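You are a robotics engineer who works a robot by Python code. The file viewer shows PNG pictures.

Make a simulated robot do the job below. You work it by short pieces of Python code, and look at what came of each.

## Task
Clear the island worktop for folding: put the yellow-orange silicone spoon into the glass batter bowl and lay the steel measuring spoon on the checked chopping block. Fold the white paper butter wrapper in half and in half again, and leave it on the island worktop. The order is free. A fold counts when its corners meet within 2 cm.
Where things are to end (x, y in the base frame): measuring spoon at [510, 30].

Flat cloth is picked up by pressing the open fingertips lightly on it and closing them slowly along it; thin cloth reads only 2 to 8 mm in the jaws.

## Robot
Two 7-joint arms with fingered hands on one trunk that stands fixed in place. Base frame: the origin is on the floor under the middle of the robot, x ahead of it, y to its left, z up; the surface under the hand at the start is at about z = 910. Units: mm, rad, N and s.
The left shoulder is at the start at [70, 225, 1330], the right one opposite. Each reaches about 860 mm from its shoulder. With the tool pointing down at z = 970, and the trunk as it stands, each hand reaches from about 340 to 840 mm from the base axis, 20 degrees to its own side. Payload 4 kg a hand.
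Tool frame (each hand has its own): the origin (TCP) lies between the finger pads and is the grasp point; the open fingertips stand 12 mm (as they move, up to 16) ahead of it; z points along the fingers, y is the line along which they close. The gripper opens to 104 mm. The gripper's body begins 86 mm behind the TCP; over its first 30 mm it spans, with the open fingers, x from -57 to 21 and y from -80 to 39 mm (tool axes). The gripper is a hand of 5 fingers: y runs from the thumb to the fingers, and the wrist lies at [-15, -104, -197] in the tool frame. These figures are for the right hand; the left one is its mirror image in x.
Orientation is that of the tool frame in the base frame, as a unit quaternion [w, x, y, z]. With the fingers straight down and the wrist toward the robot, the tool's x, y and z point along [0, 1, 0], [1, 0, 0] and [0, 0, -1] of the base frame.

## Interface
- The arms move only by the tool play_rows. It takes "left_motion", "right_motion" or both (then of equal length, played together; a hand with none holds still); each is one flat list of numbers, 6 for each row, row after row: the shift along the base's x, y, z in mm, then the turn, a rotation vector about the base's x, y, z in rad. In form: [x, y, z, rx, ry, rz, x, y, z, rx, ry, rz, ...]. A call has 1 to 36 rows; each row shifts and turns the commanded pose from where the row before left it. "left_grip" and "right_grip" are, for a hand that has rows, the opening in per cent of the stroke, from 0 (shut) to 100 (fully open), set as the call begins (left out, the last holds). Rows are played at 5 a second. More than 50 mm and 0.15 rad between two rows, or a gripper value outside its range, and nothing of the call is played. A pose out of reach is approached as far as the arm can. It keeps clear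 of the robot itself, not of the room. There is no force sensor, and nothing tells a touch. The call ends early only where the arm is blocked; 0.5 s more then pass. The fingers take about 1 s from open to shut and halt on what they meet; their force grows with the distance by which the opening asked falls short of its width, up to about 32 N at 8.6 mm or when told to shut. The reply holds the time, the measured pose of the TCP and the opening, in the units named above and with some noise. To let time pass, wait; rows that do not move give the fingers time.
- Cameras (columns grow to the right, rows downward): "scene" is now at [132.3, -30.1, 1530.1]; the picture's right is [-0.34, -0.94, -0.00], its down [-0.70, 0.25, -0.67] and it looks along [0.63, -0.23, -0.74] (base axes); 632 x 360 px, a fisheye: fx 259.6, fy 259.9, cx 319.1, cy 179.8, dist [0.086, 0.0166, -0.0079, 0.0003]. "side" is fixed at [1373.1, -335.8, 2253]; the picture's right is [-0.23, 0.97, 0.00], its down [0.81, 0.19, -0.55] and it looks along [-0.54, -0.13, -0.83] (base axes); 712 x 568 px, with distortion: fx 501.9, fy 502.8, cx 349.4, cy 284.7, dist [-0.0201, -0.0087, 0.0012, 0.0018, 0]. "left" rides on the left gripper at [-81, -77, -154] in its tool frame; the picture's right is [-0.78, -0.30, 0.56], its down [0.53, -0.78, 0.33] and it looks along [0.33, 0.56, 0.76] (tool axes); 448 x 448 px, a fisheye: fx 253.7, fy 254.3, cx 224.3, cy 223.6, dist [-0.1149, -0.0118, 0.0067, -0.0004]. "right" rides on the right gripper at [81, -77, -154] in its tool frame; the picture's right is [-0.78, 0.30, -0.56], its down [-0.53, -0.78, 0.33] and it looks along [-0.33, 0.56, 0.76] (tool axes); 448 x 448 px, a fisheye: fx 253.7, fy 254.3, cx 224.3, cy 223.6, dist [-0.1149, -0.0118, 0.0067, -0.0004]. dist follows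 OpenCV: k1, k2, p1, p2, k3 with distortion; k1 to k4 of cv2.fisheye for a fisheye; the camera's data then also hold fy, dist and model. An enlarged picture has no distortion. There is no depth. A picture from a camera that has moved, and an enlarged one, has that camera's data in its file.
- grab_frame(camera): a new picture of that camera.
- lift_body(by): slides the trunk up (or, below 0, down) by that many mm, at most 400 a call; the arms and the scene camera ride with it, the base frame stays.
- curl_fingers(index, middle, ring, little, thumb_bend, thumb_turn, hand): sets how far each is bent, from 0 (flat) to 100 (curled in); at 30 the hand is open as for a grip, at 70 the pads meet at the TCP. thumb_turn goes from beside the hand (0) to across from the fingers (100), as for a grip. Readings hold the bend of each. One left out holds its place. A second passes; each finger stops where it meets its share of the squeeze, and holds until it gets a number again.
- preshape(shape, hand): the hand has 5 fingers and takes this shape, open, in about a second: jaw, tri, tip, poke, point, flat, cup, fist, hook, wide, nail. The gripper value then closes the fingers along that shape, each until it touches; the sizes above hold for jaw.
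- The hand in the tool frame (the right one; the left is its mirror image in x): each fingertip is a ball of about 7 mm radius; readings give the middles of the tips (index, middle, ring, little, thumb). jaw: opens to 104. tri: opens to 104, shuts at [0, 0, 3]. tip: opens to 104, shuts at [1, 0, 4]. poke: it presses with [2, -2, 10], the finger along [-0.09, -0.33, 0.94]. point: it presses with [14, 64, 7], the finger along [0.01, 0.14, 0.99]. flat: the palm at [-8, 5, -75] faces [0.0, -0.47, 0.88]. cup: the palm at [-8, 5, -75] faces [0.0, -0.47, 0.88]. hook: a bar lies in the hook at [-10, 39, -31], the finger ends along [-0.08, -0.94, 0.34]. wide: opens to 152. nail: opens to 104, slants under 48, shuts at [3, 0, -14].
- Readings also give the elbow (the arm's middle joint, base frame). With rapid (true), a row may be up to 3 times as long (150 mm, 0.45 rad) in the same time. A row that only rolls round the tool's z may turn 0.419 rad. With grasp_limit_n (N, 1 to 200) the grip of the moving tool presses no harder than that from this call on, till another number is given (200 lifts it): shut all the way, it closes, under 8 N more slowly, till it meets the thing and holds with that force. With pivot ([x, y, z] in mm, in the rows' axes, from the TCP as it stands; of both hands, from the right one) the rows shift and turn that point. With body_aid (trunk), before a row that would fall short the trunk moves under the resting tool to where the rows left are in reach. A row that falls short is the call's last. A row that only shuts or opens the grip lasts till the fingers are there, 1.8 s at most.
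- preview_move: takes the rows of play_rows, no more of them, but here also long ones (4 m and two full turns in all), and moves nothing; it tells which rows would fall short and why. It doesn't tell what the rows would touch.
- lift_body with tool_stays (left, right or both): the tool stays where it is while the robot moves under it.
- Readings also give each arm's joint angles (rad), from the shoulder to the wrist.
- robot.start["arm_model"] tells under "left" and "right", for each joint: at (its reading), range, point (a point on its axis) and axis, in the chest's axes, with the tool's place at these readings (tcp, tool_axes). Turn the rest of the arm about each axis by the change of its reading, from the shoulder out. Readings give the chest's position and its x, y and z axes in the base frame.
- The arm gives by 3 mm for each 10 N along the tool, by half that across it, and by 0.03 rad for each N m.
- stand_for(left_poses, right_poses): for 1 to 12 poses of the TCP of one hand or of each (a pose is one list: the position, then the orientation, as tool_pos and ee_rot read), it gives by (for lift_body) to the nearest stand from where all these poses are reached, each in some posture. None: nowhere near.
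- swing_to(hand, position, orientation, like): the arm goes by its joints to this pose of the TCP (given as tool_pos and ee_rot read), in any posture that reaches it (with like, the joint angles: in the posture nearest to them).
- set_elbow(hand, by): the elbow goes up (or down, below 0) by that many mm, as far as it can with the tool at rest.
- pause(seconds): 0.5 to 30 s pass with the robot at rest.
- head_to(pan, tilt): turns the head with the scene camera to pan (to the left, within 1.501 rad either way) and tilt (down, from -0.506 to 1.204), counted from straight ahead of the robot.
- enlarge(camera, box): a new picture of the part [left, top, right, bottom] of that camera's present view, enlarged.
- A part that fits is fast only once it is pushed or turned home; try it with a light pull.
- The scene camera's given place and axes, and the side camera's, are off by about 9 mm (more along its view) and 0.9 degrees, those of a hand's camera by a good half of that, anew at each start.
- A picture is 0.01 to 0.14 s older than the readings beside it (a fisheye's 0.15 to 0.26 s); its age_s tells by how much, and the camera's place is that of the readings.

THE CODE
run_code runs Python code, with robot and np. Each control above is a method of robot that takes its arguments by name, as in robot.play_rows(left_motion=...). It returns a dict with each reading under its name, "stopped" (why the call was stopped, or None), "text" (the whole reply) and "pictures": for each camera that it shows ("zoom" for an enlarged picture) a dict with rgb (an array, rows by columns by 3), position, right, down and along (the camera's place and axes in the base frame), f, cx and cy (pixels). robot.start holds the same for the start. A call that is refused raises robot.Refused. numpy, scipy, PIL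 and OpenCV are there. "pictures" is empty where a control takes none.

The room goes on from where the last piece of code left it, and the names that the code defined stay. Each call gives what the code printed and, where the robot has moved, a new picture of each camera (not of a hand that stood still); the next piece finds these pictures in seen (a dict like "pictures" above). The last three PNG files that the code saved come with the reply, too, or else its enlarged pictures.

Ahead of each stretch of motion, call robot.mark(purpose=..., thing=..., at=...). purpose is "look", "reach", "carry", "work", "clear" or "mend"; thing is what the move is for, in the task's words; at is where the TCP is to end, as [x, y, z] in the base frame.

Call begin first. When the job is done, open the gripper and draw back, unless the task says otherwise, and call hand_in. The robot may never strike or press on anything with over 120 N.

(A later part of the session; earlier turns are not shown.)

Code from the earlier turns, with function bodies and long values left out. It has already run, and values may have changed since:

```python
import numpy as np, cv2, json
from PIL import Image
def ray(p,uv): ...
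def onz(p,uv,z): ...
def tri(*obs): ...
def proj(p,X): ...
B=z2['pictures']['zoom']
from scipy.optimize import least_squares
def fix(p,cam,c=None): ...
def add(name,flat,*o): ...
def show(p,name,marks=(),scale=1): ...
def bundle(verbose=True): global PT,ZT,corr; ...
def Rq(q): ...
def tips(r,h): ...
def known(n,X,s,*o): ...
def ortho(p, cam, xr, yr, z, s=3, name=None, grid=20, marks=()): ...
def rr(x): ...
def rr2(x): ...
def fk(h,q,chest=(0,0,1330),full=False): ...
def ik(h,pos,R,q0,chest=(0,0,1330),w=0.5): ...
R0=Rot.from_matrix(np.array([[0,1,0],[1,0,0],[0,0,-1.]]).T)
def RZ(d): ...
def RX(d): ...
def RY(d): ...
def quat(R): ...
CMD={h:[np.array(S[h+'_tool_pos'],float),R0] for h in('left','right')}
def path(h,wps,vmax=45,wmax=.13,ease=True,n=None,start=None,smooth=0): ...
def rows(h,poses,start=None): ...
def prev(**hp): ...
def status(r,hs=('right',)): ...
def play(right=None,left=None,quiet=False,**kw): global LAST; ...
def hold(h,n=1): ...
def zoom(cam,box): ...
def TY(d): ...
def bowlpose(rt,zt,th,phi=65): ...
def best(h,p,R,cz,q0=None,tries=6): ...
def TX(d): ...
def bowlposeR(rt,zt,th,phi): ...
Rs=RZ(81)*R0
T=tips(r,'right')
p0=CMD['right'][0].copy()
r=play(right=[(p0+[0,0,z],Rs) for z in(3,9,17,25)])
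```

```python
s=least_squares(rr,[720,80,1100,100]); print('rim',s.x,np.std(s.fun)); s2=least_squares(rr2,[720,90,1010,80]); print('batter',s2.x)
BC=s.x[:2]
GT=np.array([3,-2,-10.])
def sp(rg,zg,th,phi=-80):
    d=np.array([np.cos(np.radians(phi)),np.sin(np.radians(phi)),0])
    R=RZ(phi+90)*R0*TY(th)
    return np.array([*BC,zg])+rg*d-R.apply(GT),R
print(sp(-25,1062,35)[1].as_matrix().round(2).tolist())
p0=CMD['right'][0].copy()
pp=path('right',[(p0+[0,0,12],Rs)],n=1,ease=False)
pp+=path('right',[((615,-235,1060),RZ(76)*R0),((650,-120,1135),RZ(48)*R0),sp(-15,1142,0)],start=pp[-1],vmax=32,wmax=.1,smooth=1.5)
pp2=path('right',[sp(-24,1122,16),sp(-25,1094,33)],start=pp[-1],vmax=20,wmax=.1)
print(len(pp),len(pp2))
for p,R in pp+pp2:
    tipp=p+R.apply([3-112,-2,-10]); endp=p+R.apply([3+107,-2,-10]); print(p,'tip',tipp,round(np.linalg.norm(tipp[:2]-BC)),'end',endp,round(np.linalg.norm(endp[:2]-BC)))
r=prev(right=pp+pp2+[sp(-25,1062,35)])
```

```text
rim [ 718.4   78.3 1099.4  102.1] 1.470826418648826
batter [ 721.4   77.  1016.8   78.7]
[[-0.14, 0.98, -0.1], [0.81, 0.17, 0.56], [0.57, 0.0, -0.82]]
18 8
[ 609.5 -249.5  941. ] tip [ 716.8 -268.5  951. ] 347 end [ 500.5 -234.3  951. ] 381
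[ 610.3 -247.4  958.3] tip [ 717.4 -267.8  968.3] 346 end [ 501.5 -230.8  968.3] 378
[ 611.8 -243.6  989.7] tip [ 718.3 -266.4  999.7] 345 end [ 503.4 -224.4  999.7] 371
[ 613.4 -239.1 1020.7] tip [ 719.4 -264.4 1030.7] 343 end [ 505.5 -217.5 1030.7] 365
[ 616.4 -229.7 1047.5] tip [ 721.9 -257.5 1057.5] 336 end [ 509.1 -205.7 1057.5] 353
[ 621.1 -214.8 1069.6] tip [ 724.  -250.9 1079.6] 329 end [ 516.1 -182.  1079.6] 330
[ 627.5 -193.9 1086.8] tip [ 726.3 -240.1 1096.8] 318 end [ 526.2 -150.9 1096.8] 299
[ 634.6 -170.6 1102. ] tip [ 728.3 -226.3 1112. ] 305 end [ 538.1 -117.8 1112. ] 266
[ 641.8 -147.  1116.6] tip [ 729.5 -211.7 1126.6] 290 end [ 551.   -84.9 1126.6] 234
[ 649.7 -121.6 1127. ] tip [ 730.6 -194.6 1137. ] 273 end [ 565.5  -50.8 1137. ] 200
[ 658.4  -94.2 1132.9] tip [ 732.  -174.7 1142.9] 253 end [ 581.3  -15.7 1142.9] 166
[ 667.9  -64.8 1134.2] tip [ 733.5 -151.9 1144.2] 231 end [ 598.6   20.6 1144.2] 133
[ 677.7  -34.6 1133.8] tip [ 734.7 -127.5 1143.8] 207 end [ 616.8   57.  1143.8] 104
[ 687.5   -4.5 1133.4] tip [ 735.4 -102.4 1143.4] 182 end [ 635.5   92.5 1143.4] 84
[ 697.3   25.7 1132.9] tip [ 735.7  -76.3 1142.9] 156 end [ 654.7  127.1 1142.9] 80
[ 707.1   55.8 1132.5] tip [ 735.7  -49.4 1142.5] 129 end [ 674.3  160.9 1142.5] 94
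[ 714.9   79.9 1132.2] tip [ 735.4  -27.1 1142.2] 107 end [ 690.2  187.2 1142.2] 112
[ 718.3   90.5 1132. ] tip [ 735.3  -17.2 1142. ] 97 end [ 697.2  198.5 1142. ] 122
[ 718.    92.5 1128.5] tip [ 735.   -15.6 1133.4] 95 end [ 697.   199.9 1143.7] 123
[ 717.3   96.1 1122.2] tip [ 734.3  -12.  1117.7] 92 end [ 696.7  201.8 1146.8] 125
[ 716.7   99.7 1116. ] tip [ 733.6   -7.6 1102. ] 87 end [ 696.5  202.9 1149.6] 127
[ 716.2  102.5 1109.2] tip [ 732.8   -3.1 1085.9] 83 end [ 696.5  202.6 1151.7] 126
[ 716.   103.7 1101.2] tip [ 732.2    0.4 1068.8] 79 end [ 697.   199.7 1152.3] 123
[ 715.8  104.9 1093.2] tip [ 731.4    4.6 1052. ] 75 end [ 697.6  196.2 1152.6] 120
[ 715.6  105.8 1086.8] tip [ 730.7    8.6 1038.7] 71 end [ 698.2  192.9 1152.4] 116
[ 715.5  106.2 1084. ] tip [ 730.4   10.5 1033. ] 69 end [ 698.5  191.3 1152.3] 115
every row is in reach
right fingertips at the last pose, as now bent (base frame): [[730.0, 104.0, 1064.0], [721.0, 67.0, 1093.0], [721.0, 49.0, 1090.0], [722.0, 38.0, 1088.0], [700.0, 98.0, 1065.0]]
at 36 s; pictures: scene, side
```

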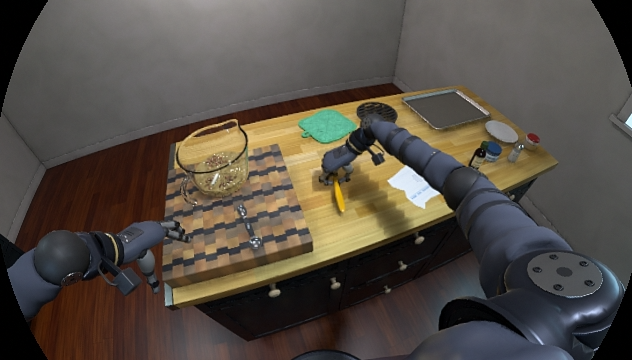

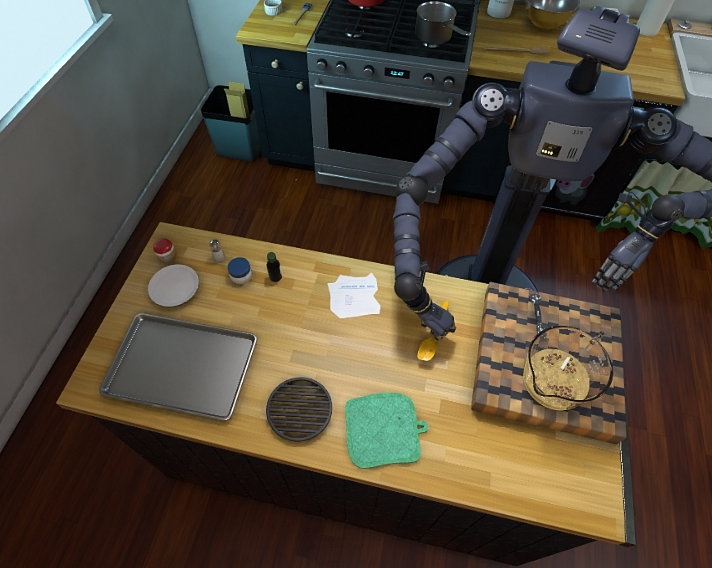

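```python
pp=path('right',[(p0+[0,0,10],Rs)],n=1,ease=False)
pp+=path('right',[((615,-235,1060),RZ(76)*R0),((652,-112,1135),RZ(46)*R0)],start=pp[-1],vmax=30,wmax=.1,smooth=1.5)
r=play(right=pp)
def spoonpts(r):
    p=np.array(r['right_tool_pos']);R=Rq(r['right_ee_rot']); return p+R.apply([[3-112,-2,-10],[3,-2,-10],[110,-2,-10]])
show(fix(robot.grab_frame(camera='left')['pictures']['left'],'left'),'o1.png',[spoonpts(r)],2)
show(fix(robot.grab_frame(camera='right')['pictures']['right'],'right'),'o2.png',[spoonpts(r)],2)
```

```text
t 38.4 stopped None chest [0.3, 0.9, 1328.6]
right [651.8, -112.8, 1135.7] err [-0.2 -0.8  0.7] rot [ 0.4  0.1 -0.2] w 13.3 bend [74.0, 100.0, 100.0, 100.0, 50.0, 100.0]
   q [1.251, 0.536, -1.031, 1.374, 1.278, -1.22, -0.091] elbow [351.3, -380.7, 1248.4]
   tips [[3.2, 13.2, -13.6], [-8.5, -1.8, -57.3], [-25.1, -5.4, -63.9], [-36.4, -6.3, -68.6], [3.7, -16.9, -13.5]]
at 38 s; pictures: scene, right, side, o1.png, o2.png
```

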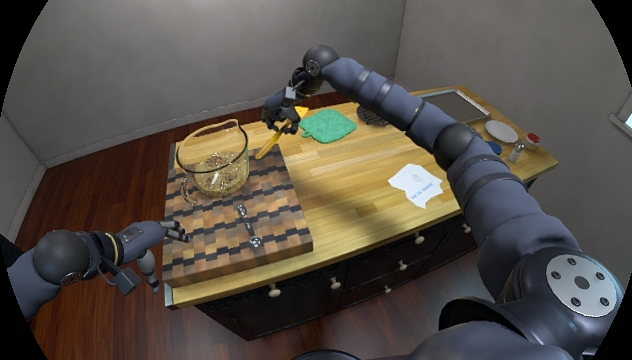

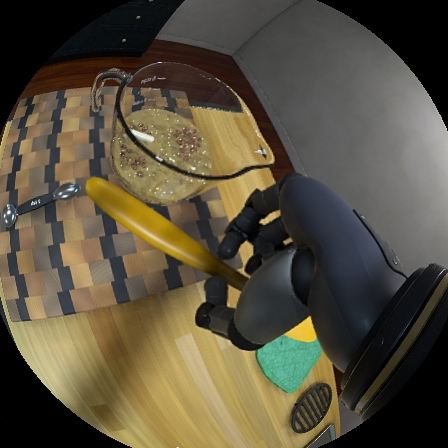

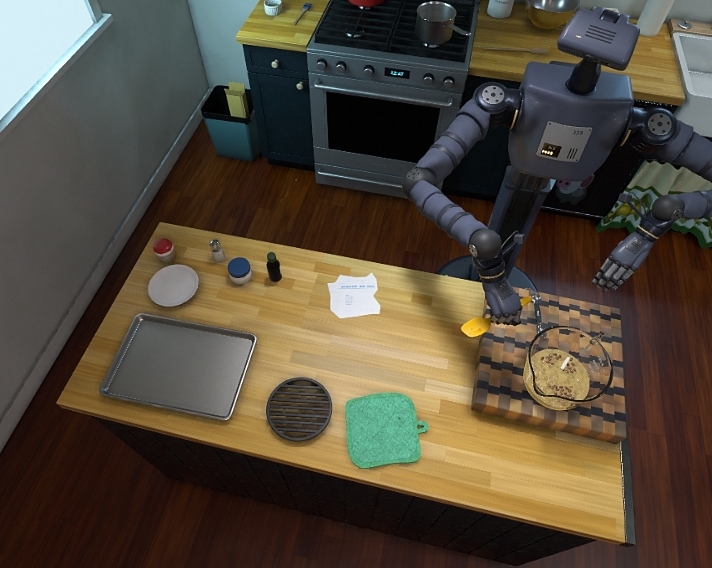

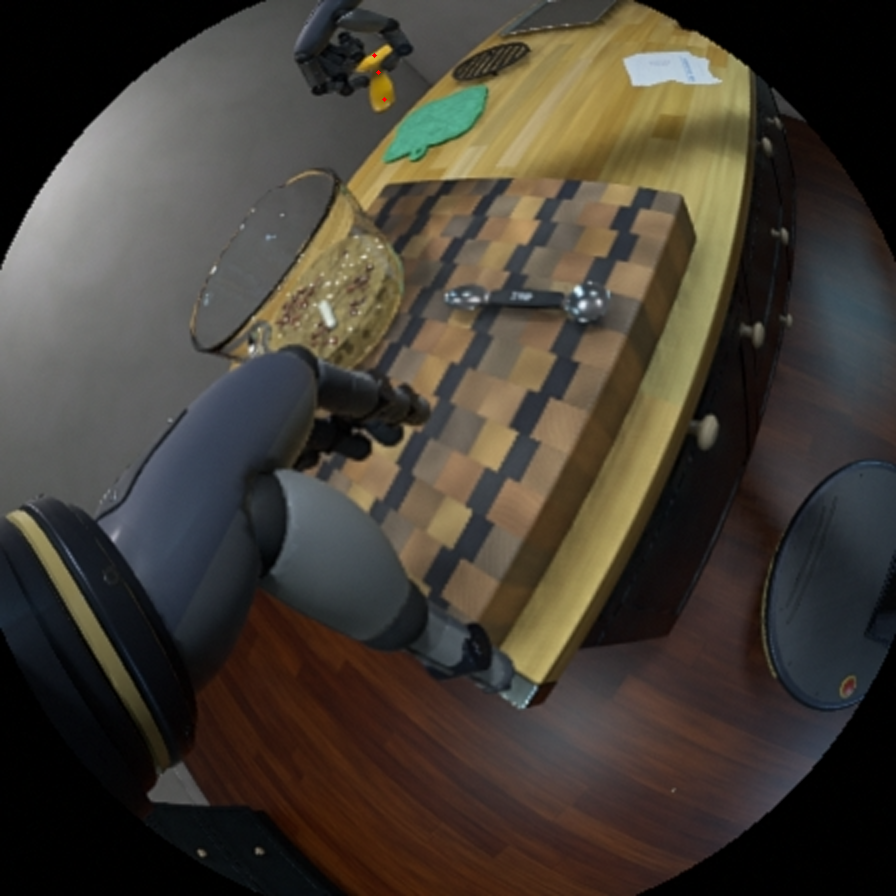

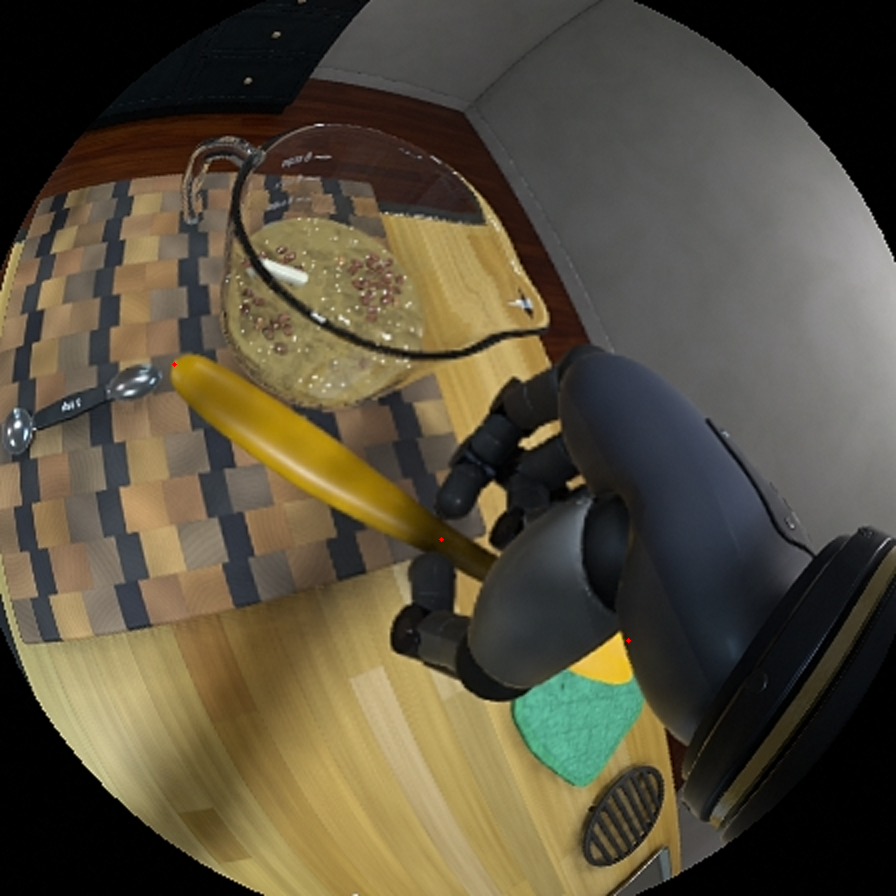

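```python
pa=zoom('scene',[385,158,449,216]); pb=zoom('side',[318,262,392,328])
pp=path('right',[sp(-15,1142,2),sp(-24,1122,18),sp(-25,1092,35)],vmax=30,wmax=.1,smooth=1)
r=play(right=pp)
k4=zoom('left',[80,60,220,200]); k7=zoom('scene',[160,90,280,210]); k6=zoom('side',[510,290,630,420])
show(fix(k4,'left'),'o1.png',[spoonpts(r)],2);show(fix(k7,'scene'),'o2.png',[spoonpts(r)],1);show(fix(k6,'side'),'o3.png',[spoonpts(r)],1)
```

```text
t 41.6 stopped None chest [0.0, 0.9, 1331.3]
right [716.3, 106.1, 1081.7] err [ 0.8 -0.4 -0.4] rot [ 0.  -0.2 -0. ] w 13.2 bend [74.0, 100.0, 100.0, 100.0, 50.0, 100.0]
   q [1.26, 0.051, -1.215, 0.815, 1.251, -0.738, 0.681] elbow [386.3, -222.9, 1237.3]
   tips [[3.2, 13.2, -13.6], [-8.5, -1.8, -57.3], [-25.1, -5.4, -63.9], [-36.4, -6.3, -68.6], [3.7, -16.9, -13.5]]
at 42 s; pictures: scene, right, side, o1.png, o2.png, o3.png
```

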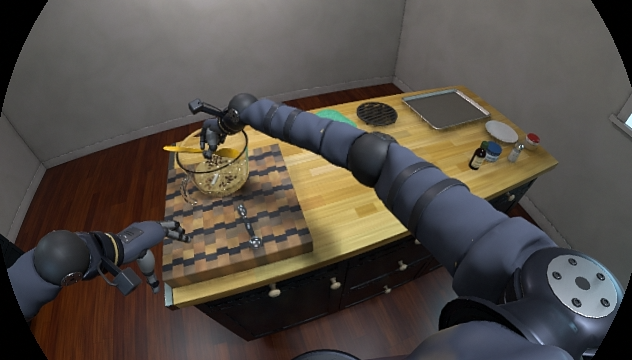

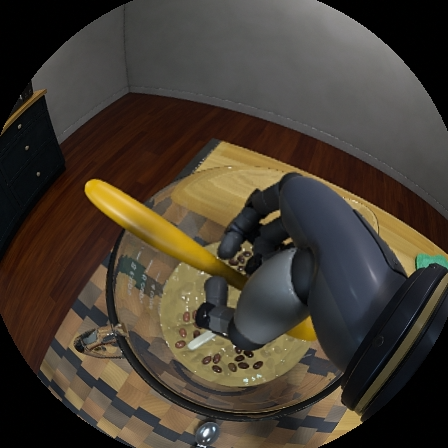

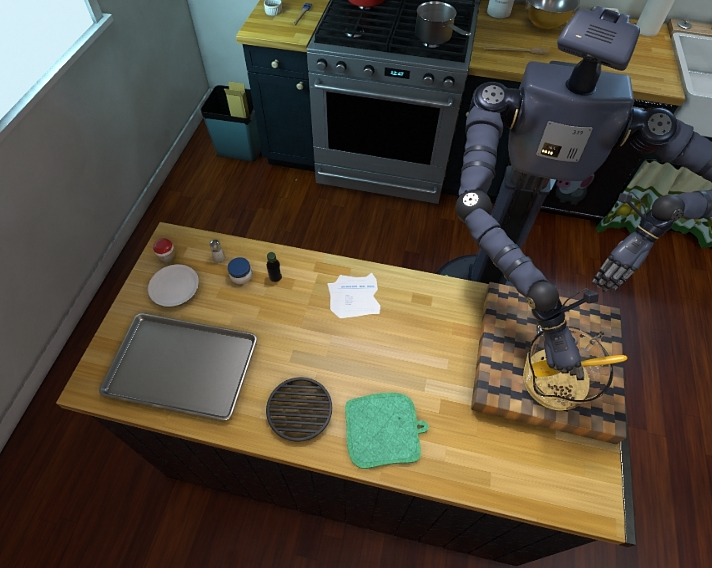

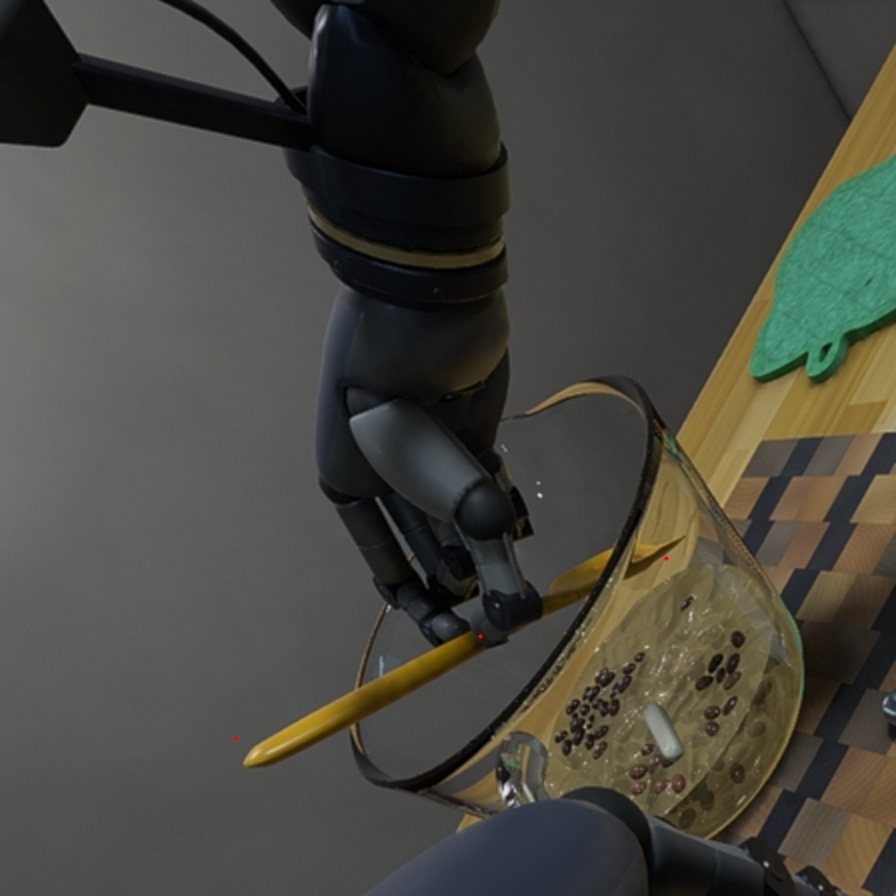

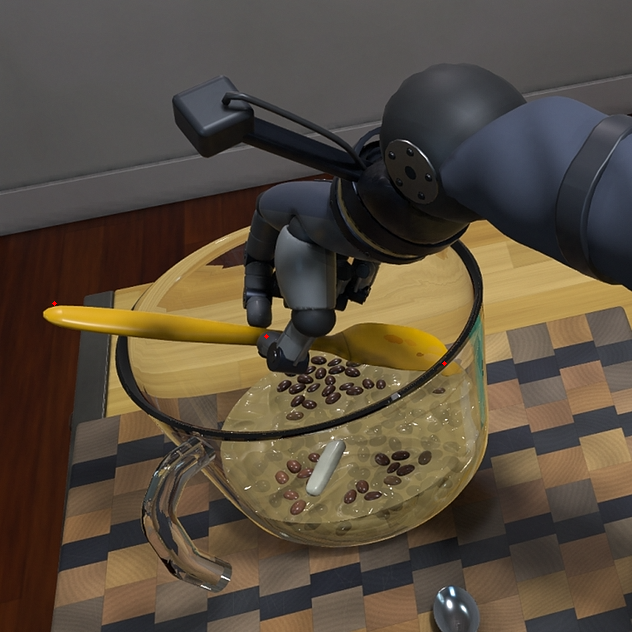

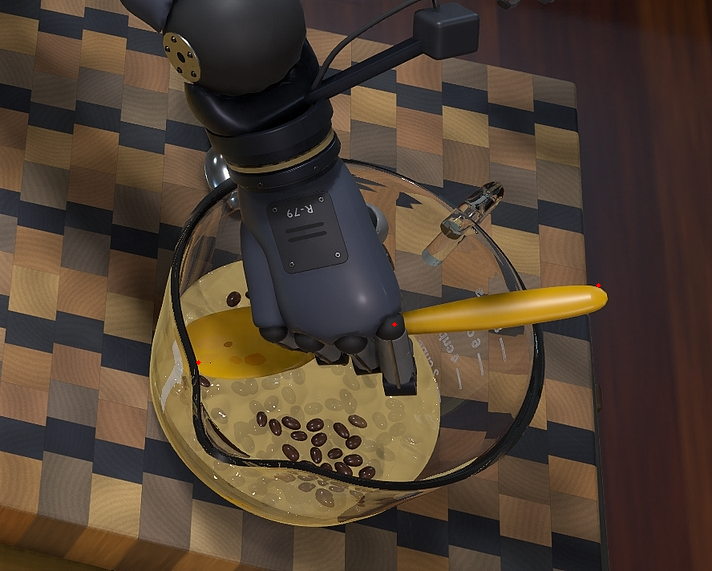

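```python
r=play(right=path('right',[sp(-27,1061,39)],n=5))
k4=zoom('left',[80,60,220,200]); k7=zoom('scene',[160,90,280,210])
show(fix(k4,'left'),'o1.png',[spoonpts(r)],2);show(fix(k7,'scene'),'o2.png',[spoonpts(r)],1)
```

```text
t 42.9 stopped None chest [0.0, 0.9, 1331.3]
right [715.3, 109.6, 1051.3] err [ 0.3  0.4 -0. ] rot [-0.3 -0.  -0.1] w 13.2 bend [74.0, 100.0, 100.0, 100.0, 50.0, 100.0]
   q [1.19, 0.031, -1.169, 0.754, 1.307, -0.672, 0.576] elbow [380.5, -216.7, 1216.0]
   tips [[3.2, 13.2, -13.6], [-8.5, -1.8, -57.3], [-25.1, -5.4, -63.9], [-36.4, -6.3, -68.6], [3.7, -16.9, -13.5]]
at 43 s; pictures: scene, right, side, o1.png, o2.png
```

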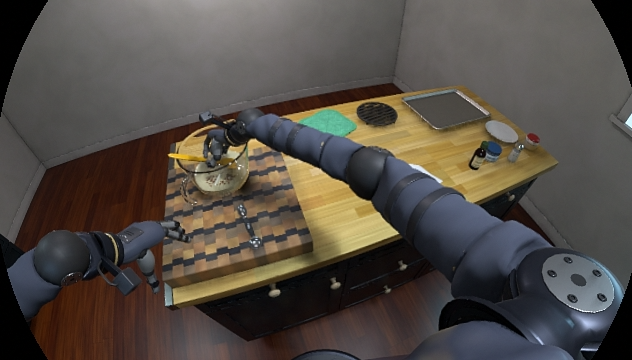

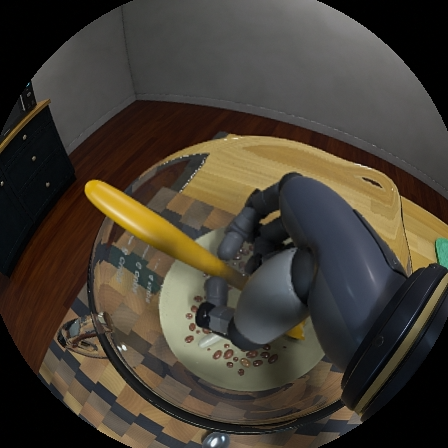

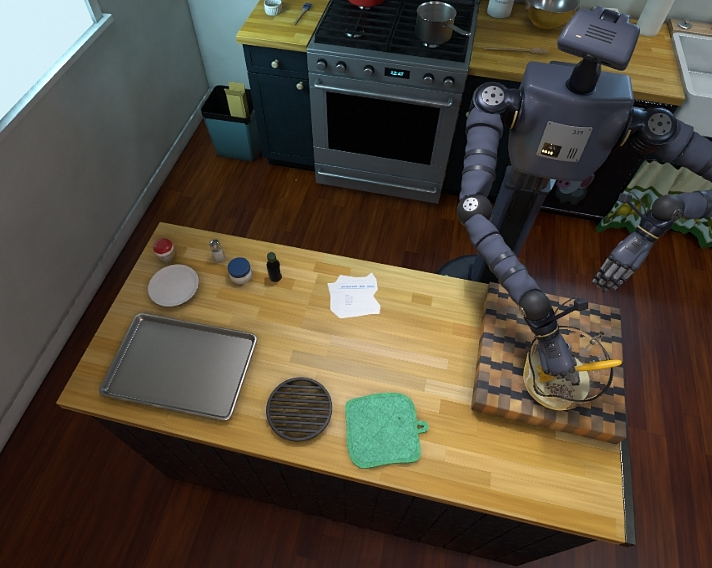

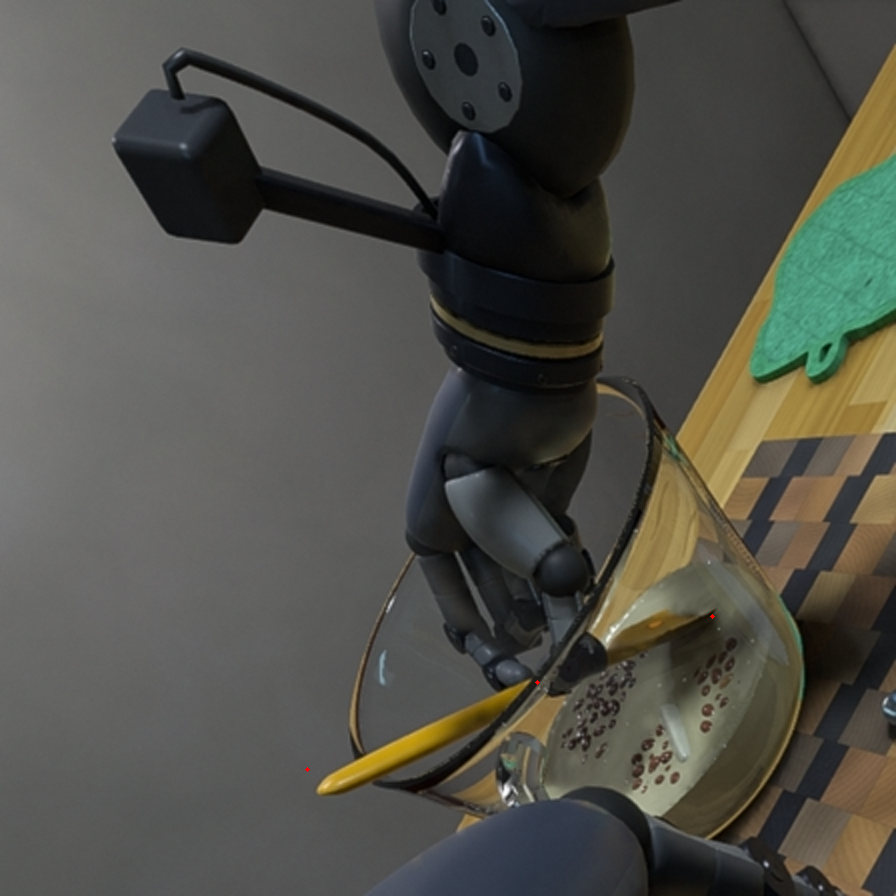

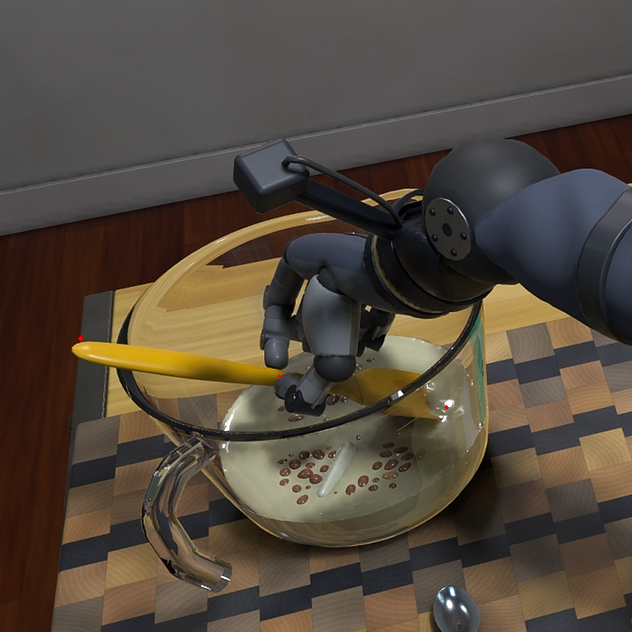

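```python
robot.mark(purpose='clear',thing='yellow-orange silicone spoon',at=[712,95,1150])
r=play(right=hold('right',3),right_grip=36)
k7=zoom('scene',[160,90,280,210]); k5=zoom('right',[70,160,330,380])
```

```text
t 45.2 stopped None chest [-0.2, 0.9, 1331.3]
right [715.1, 109.8, 1051.7] err [0.1 0.6 0.4] rot [-0.4  0.   0.1] w 37.0 bend [66.0, 93.0, 96.0, 97.0, 45.0, 100.0]
   q [1.19, 0.031, -1.171, 0.754, 1.307, -0.672, 0.578] elbow [380.5, -216.7, 1216.0]
   tips [[1.7, 25.7, -13.9], [-9.3, -4.6, -47.1], [-24.6, -6.2, -55.6], [-36.0, -7.8, -61.6], [1.0, -26.9, -15.3]]
at 45 s; pictures: scene, right, side, 128_zoom.png, 129_zoom.png
```

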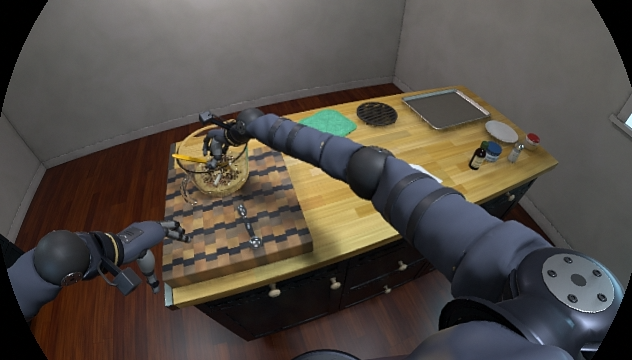

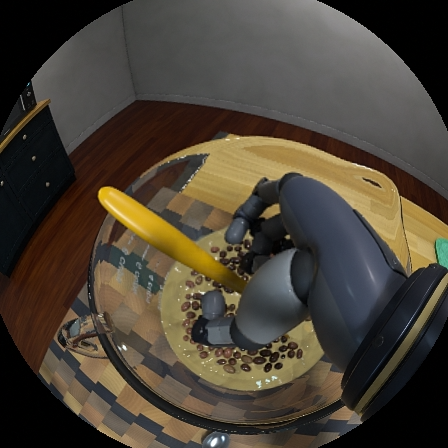

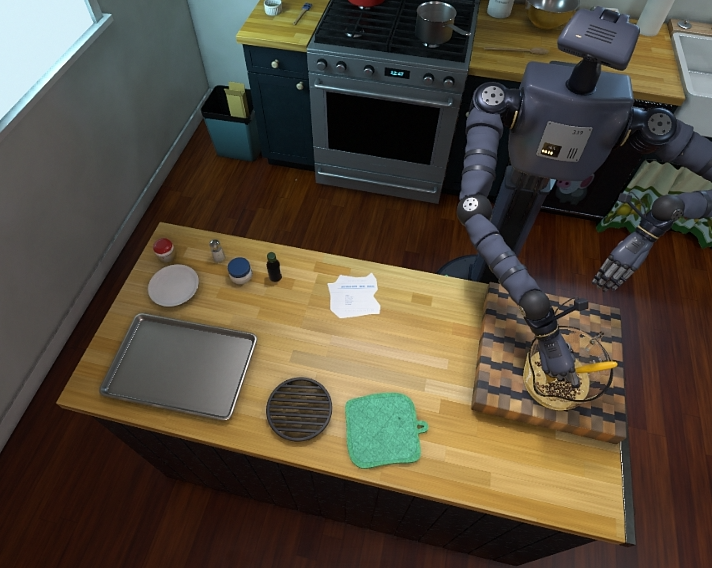

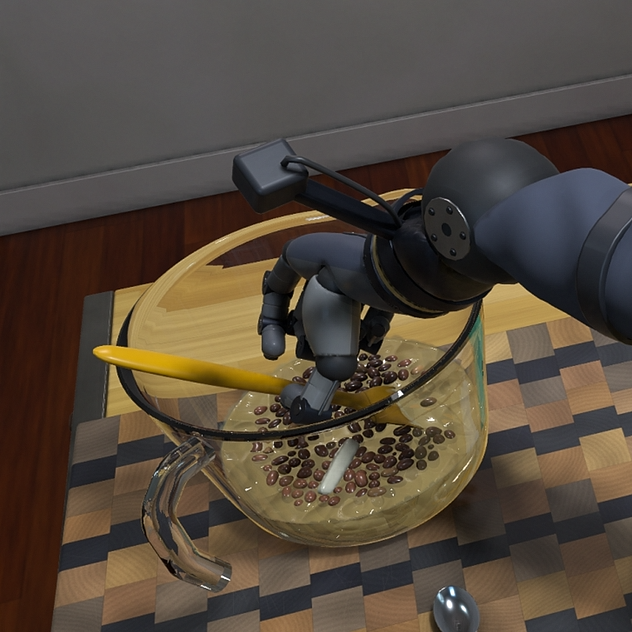

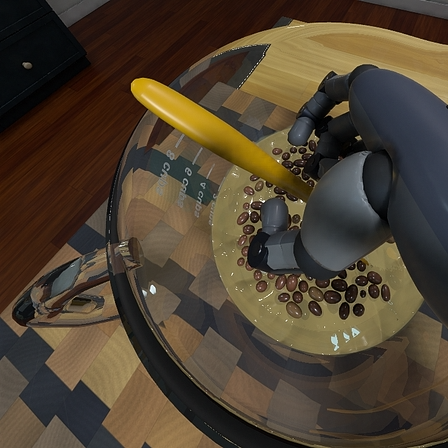

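```python
pb=zoom('side',[322,266,388,324])
def outline(p,cam,xr,yr,z,s=6,eps=.5,thr=120):
    raw=ortho(p,cam,xr,yr,z,s,grid=0)
    m=((raw[...,2]>thr)&(raw[...,2].astype(int)>raw[...,0]-12)).astype(np.uint8)
    cs,_=cv2.findContours(m,cv2.RETR_EXTERNAL,cv2.CHAIN_APPROX_NONE); c=max(cs,key=cv2.contourArea)
    ap=cv2.approxPolyDP(c,eps*s,True)[:,0]
    f=lambda a: np.stack([xr[1]-a[:,1]/s,yr[1]-a[:,0]/s],1)
    return f(ap),f(c[:,0]),raw
ap,cc,raw=outline(pb,'side',(420,640),(-630,-410),910.7)
# angle of the blue stripe
bm=(raw[...,2].astype(int)-raw[...,0]>45)
n,lab,st,cen=cv2.connectedComponentsWithStats(bm.astype(np.uint8)); k=1+np.argmax(st[1:,2]); yy,xx=np.nonzero(lab==k)
sl=np.polyfit(xx,yy,1)[0]; ang=np.degrees(np.arctan(-sl)); print('angle',ang)
a=np.radians(ang); V=np.array([np.cos(a),np.sin(a)]); U=np.array([np.sin(a),-np.cos(a)])
uv=np.stack([cc@U,cc@V],1); c0=(uv.max(0)+uv.min(0))/2; PC=c0[0]*U+c0[1]*V; print('centre',PC,'size',uv.max(0)-uv.min(0))
OUT=np.stack([(ap-PC)@U,(ap-PC)@V],1); OUTD=uv-c0; print(OUT)
M=cv2.moments(OUTD.astype(np.float32)); print('centroid',M['m10']/M['m00'],M['m01']/M['m00'],'area',M['m00'])
Mx=cv2.getRotationMatrix2D(((-410-PC[1])*6,(640-PC[0])*6),-ang,1); Mx[:,2]+=np.array([600,600])-np.array([(-410-PC[1])*6,(640-PC[0])*6])
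im=cv2.warpAffine(raw,Mx,(1200,1200)); PAPER=im.copy()
for u,v in OUT: cv2.circle(im,(int(600+6*u),int(600-6*v)),4,(255,0,0),1)
cv2.line(im,(600,0),(600,1200),(0,255,0),1);cv2.line(im,(0,600),(1200,600),(0,255,0),1)
Image.fromarray(im).save('o1.png')
```

```text
angle 14.736033720457714
centre [ 530.8 -520.5] size [164.7 167. ]
[[ 44.6  83.3]
 [  3.5  79.4]
 [-43.8  71.9]
 [-78.1  70.1]
 [-82.4  44.6]
 [-82.   42. ]
 [-63.2   8.2]
 [-62.4   5.4]
 [-64.1   0. ]
 [-75.5 -15.2]
 [-77.  -19. ]
 [-77.4 -25.6]
 [-75.7 -57.9]
 [-62.2 -83.2]
 [-60.6 -83.5]
 [-45.3 -69.9]
 [-39.3 -68. ]
 [ -9.9 -67.1]
 [ 40.8 -78.2]
 [ 53.5 -54. ]
 [ 56.3 -50.6]
 [ 60.  -48.3]
 [ 64.6 -47.1]
 [ 79.1 -47.1]
 [ 82.1 -45.7]
 [ 81.9 -41.1]
 [ 79.1 -32.6]
 [ 72.2   0.9]
 [ 72.6  51.3]
 [ 70.1  56.2]]
centroid -1.7649859058096093 3.053802852492443 area 21333.125037634945
at 45 s; pictures: o1.png
```

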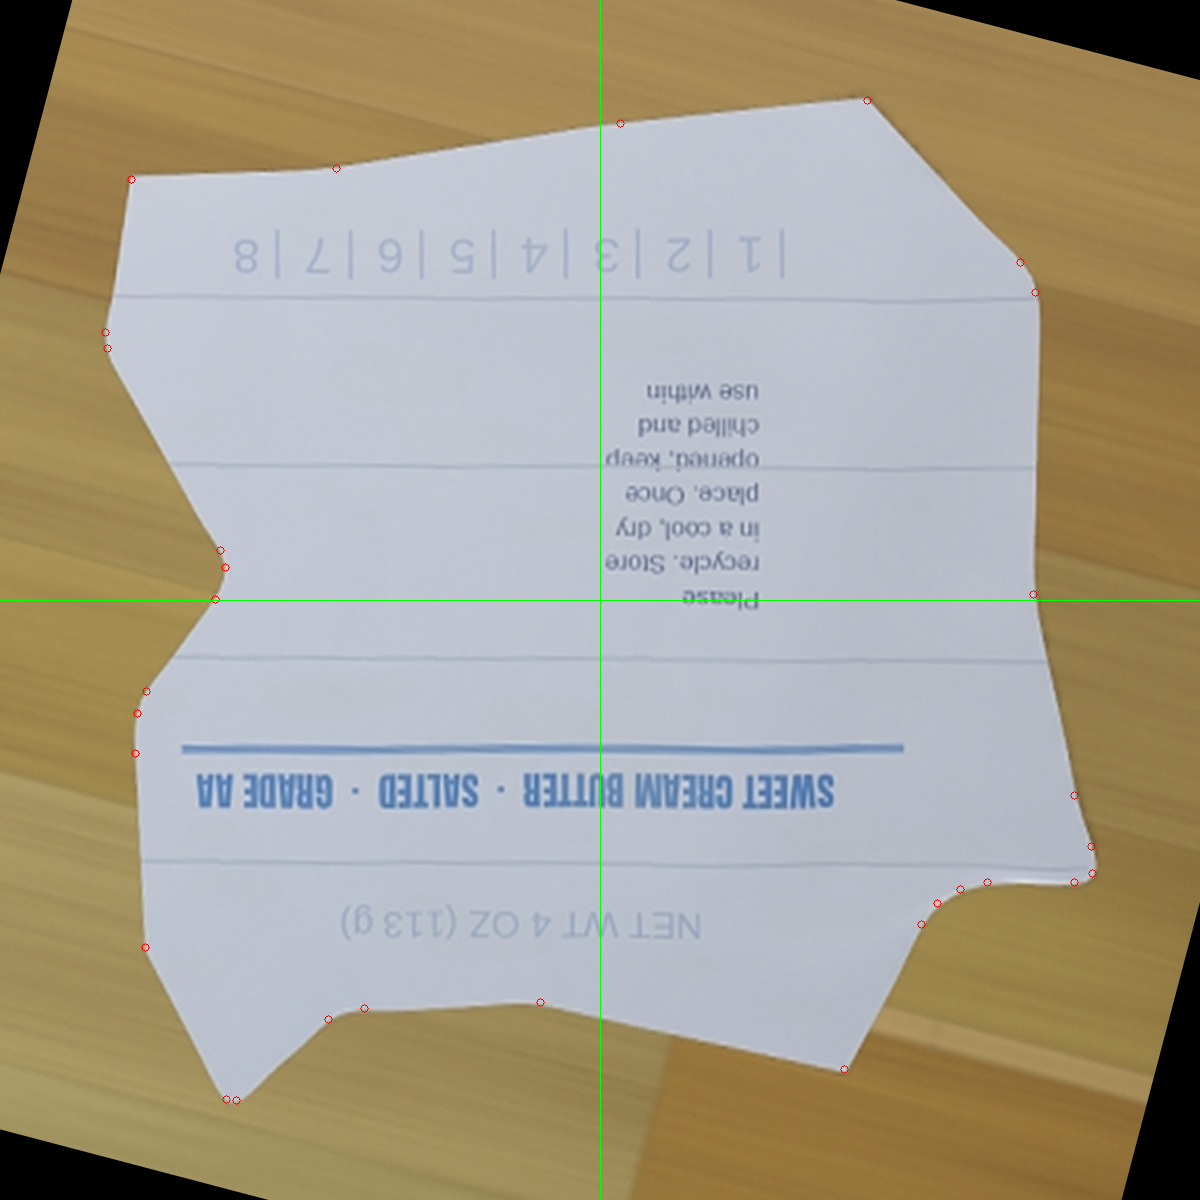

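```python
print('stove front',onz(fix(seen['side'],'side'),(380,197),0), 'table edge',onz(fix(B,'side'),(100,64),910),onz(fix(B,'side'),(650,169),910))
def puv(u,v,z=911): return np.array([*(PC+u*U+v*V),z])
Rt=RZ(13)*R0
pc=puv(-35,17,945); print(pc)
p0,Rb=CMD['right']
pp=path('right',[((716,104,1100),RZ(10)*R0*TY(30)),((710,80,1155),RZ(10)*R0*TY(14)),((660,-100,1150),RZ(12)*R0),((570,-400,1010),Rt),(pc,Rt)],smooth=.8,vmax=45)
print(len(pp)); print(np.array([p for p,R in pp]))
r=prev(right=pp)
if 'every row is in reach' in r['text']:
    r=play(right=pp[:4],quiet=True) if False else None
    robot.mark(purpose='clear',thing='yellow-orange silicone spoon',at=[710,80,1155])
    pp1=path('right',[((716,104,1100),RZ(10)*R0*TY(30)),((708,70,1152),RZ(10)*R0*TY(14))],n=4,ease=False)
    r=play(right=pp1,quiet=True)
    robot.mark(purpose='reach',thing='white paper butter wrapper',at=[float(v) for v in puv(-35,17,921)])
    r=play(right=path('right',[((660,-100,1140),RZ(12)*R0),((570,-400,1010),Rt),(pc,Rt)],smooth=1.2),right_grip=70)
    print(tips(r,'right')[[0,4]])
    k5=zoom('right',[110,170,300,400]); k4=zoom('left',[90,70,220,200])
```

```text
stove front [-765.7 -640.4    0. ] table edge [ 390.2 -683.8  910. ] [ 391.3 -357.1  910. ]
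[ 538.3 -482.3  945. ]
19
[[ 715.5  106.8 1073.3]
 [ 714.8   99.7 1107.1]
 [ 712.3   89.2 1133.9]
 [ 706.6   68.  1150.8]
 [ 696.    29.7 1153.6]
 [ 684.1  -13.3 1152.4]
 [ 672.1  -56.3 1151.2]
 [ 660.2  -98.5 1146.3]
 [ 648.5 -138.4 1132.1]
 [ 636.7 -177.5 1113.8]
 [ 625.  -216.6 1095.6]
 [ 613.3 -255.6 1077.4]
 [ 601.6 -294.7 1059.1]
 [ 589.9 -333.7 1040.9]
 [ 578.1 -372.7 1022.6]
 [ 566.  -409.6 1001.1]
 [ 553.2 -443.7  975.5]
 [ 542.8 -470.6  954.3]
 [ 538.3 -482.3  945. ]]
every row is in reach
right fingertips at the last pose, as now bent (base frame): [[564.0, -475.0, 959.0], [537.0, -492.0, 992.0], [538.0, -509.0, 1001.0], [539.0, -520.0, 1007.0], [512.0, -488.0, 960.0]]
t 50.0 stopped None chest [-0.6, -0.9, 1330.2]
right [540.7, -482.6, 945.8] err [ 2.4 -0.3  0.8] rot [ 0.1 -0.1  0.4] w 77.9 bend [41.0, 93.0, 95.0, 96.0, 40.0, 100.0]
   q [1.014, 1.306, -1.459, 1.424, 1.62, -0.485, -0.201] elbow [160.3, -538.2, 1277.9]
   tips [[0.5, 43.9, 4.2], [-9.3, -4.6, -47.1], [-25.0, -6.9, -55.0], [-36.0, -7.8, -61.6], [0.5, -45.0, 3.1]]
[[ 583.3 -471.9  941.7]
 [ 496.8 -492.5  942.6]]
at 50 s; pictures: scene, right, side, 135_zoom.png, 136_zoom.png
```

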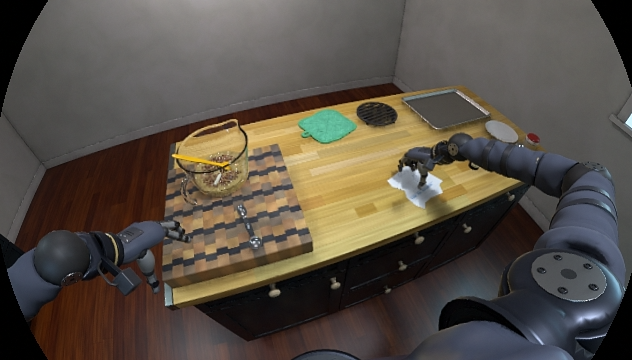

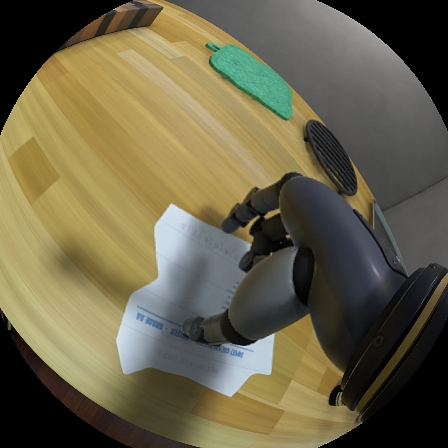

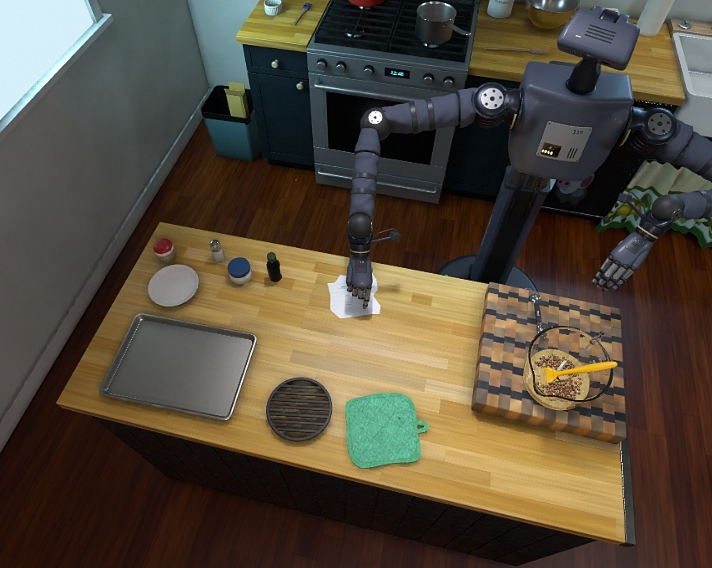

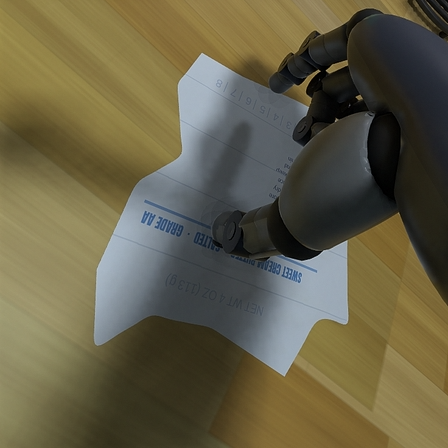

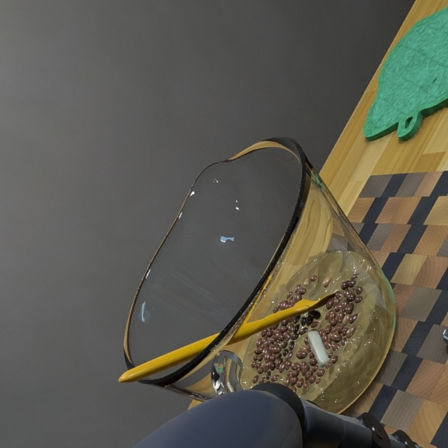

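```python
Rt=RZ(13)*R0*TX(-.4)
pc=puv(-35,17,920.5)+[-1.5,0,0]
r=play(right=path('right',[(pc,Rt)],n=3))
print(tips(r,'right')[[0,4]])
robot.mark(purpose='work',thing='white paper butter wrapper',at=[447,-312,921])
pend=np.array([447,-312,920.5]); Re=R0*TX(-.4)
def mid(a): return pc+a*(pend-pc), RZ(13*(1-a))*Re
r=play(right=path('right',[mid(.16)],n=4))
k5=zoom('right',[110,170,300,400]); k7=zoom('scene',[370,158,449,225])
ortho(k5,'right',(400,640),(-620,-370),911,3,'o1.png')
```

```text
t 51.1 stopped None chest [-0.0, 0.4, 1330.9]
right [537.3, -483.1, 921.6] err [ 0.5 -0.8  1.1] rot [-0.2  0.3  0.4] w 78.0 bend [41.0, 93.0, 95.0, 96.0, 40.0, 100.0]
   q [1.021, 1.274, -1.532, 1.379, 1.662, -0.422, -0.236] elbow [171.3, -532.9, 1271.5]
   tips [[0.5, 43.9, 4.2], [-9.3, -4.6, -47.1], [-25.0, -6.9, -55.0], [-36.0, -7.8, -61.6], [0.5, -45.0, 3.1]]
[[ 579.9 -472.4  917.5]
 [ 493.4 -493.   918.4]]
t 52.4 stopped None chest [0.3, 0.2, 1330.8]
right [524.7, -454.5, 920.4] err [ 2.2  0.6 -0.1] rot [0.1 0.2 0.2] w 73.3 bend [42.0, 93.0, 97.0, 98.0, 41.0, 100.0]
   q [1.026, 1.307, -1.566, 1.525, 1.358, -0.398, 0.124] elbow [159.7, -539.8, 1273.3]
   tips [[0.2, 42.7, 3.6], [-9.3, -3.7, -47.4], [-24.5, -7.0, -57.3], [-36.3, -8.7, -64.7], [0.4, -43.9, 3.6]]
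at 53 s; pictures: scene, right, side, o1.png
```

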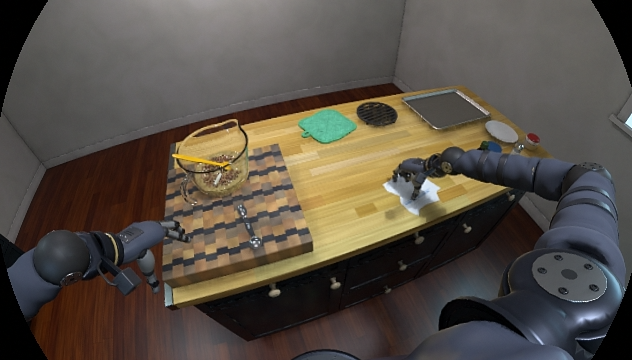

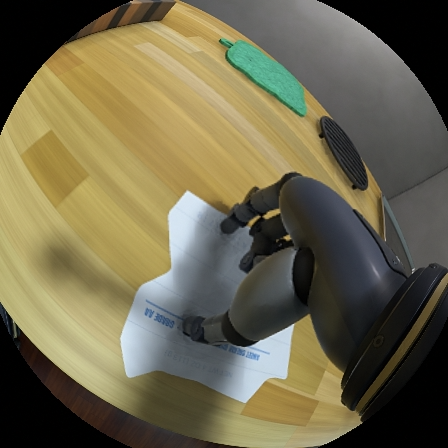

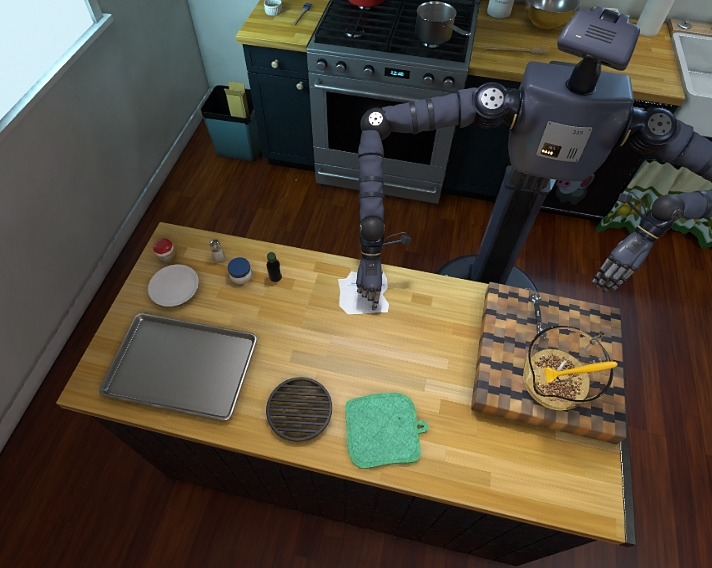

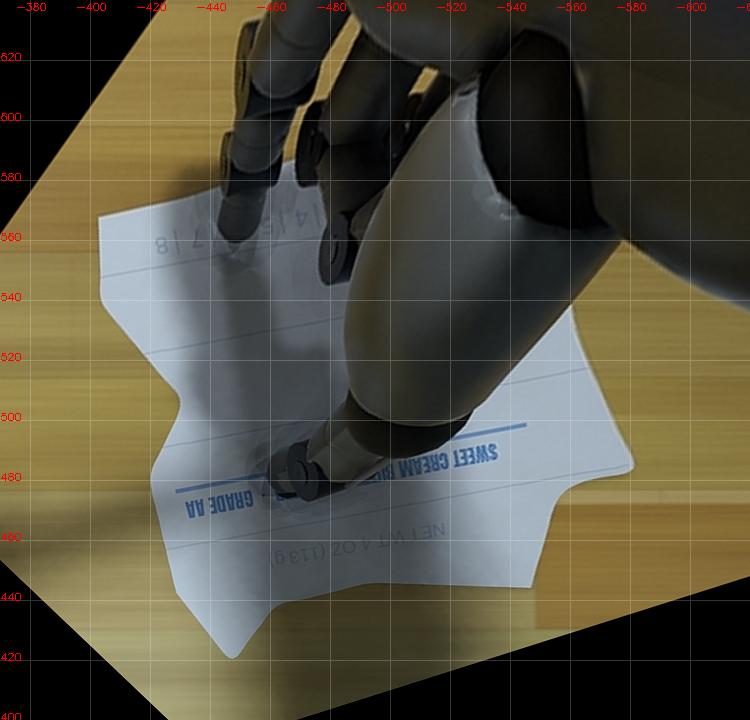

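```python
r=play(right=path('right',[mid(1)],vmax=22))
k5=zoom('right',[110,170,300,400]); k7=zoom('scene',[330,170,420,260]); k4=zoom('left',[290,20,400,100]); k6=zoom('side',[375,260,465,340])
ortho(k5,'right',(320,560),(-450,-220),911,3,'o1.png'); show(k4,'o2.png'); show(k7,'o3.png')
```

```text
t 54.8 stopped None chest [-0.8, 1.0, 1329.3]
right [448.7, -311.8, 920.8] err [1.7 0.2 0.3] rot [-0.1  0.2  0.2] w 75.6 bend [41.0, 93.0, 95.0, 96.0, 40.0, 100.0]
   q [0.827, 1.279, -1.471, 2.077, 0.368, -0.836, 1.286] elbow [154.9, -535.4, 1254.4]
   tips [[-0.2, 43.7, 3.7], [-9.8, -4.1, -46.1], [-24.7, -7.6, -55.8], [-36.8, -7.8, -61.9], [-0.4, -44.0, 4.7]]
at 55 s; pictures: scene, right, side, o1.png, o2.png, o3.png
```

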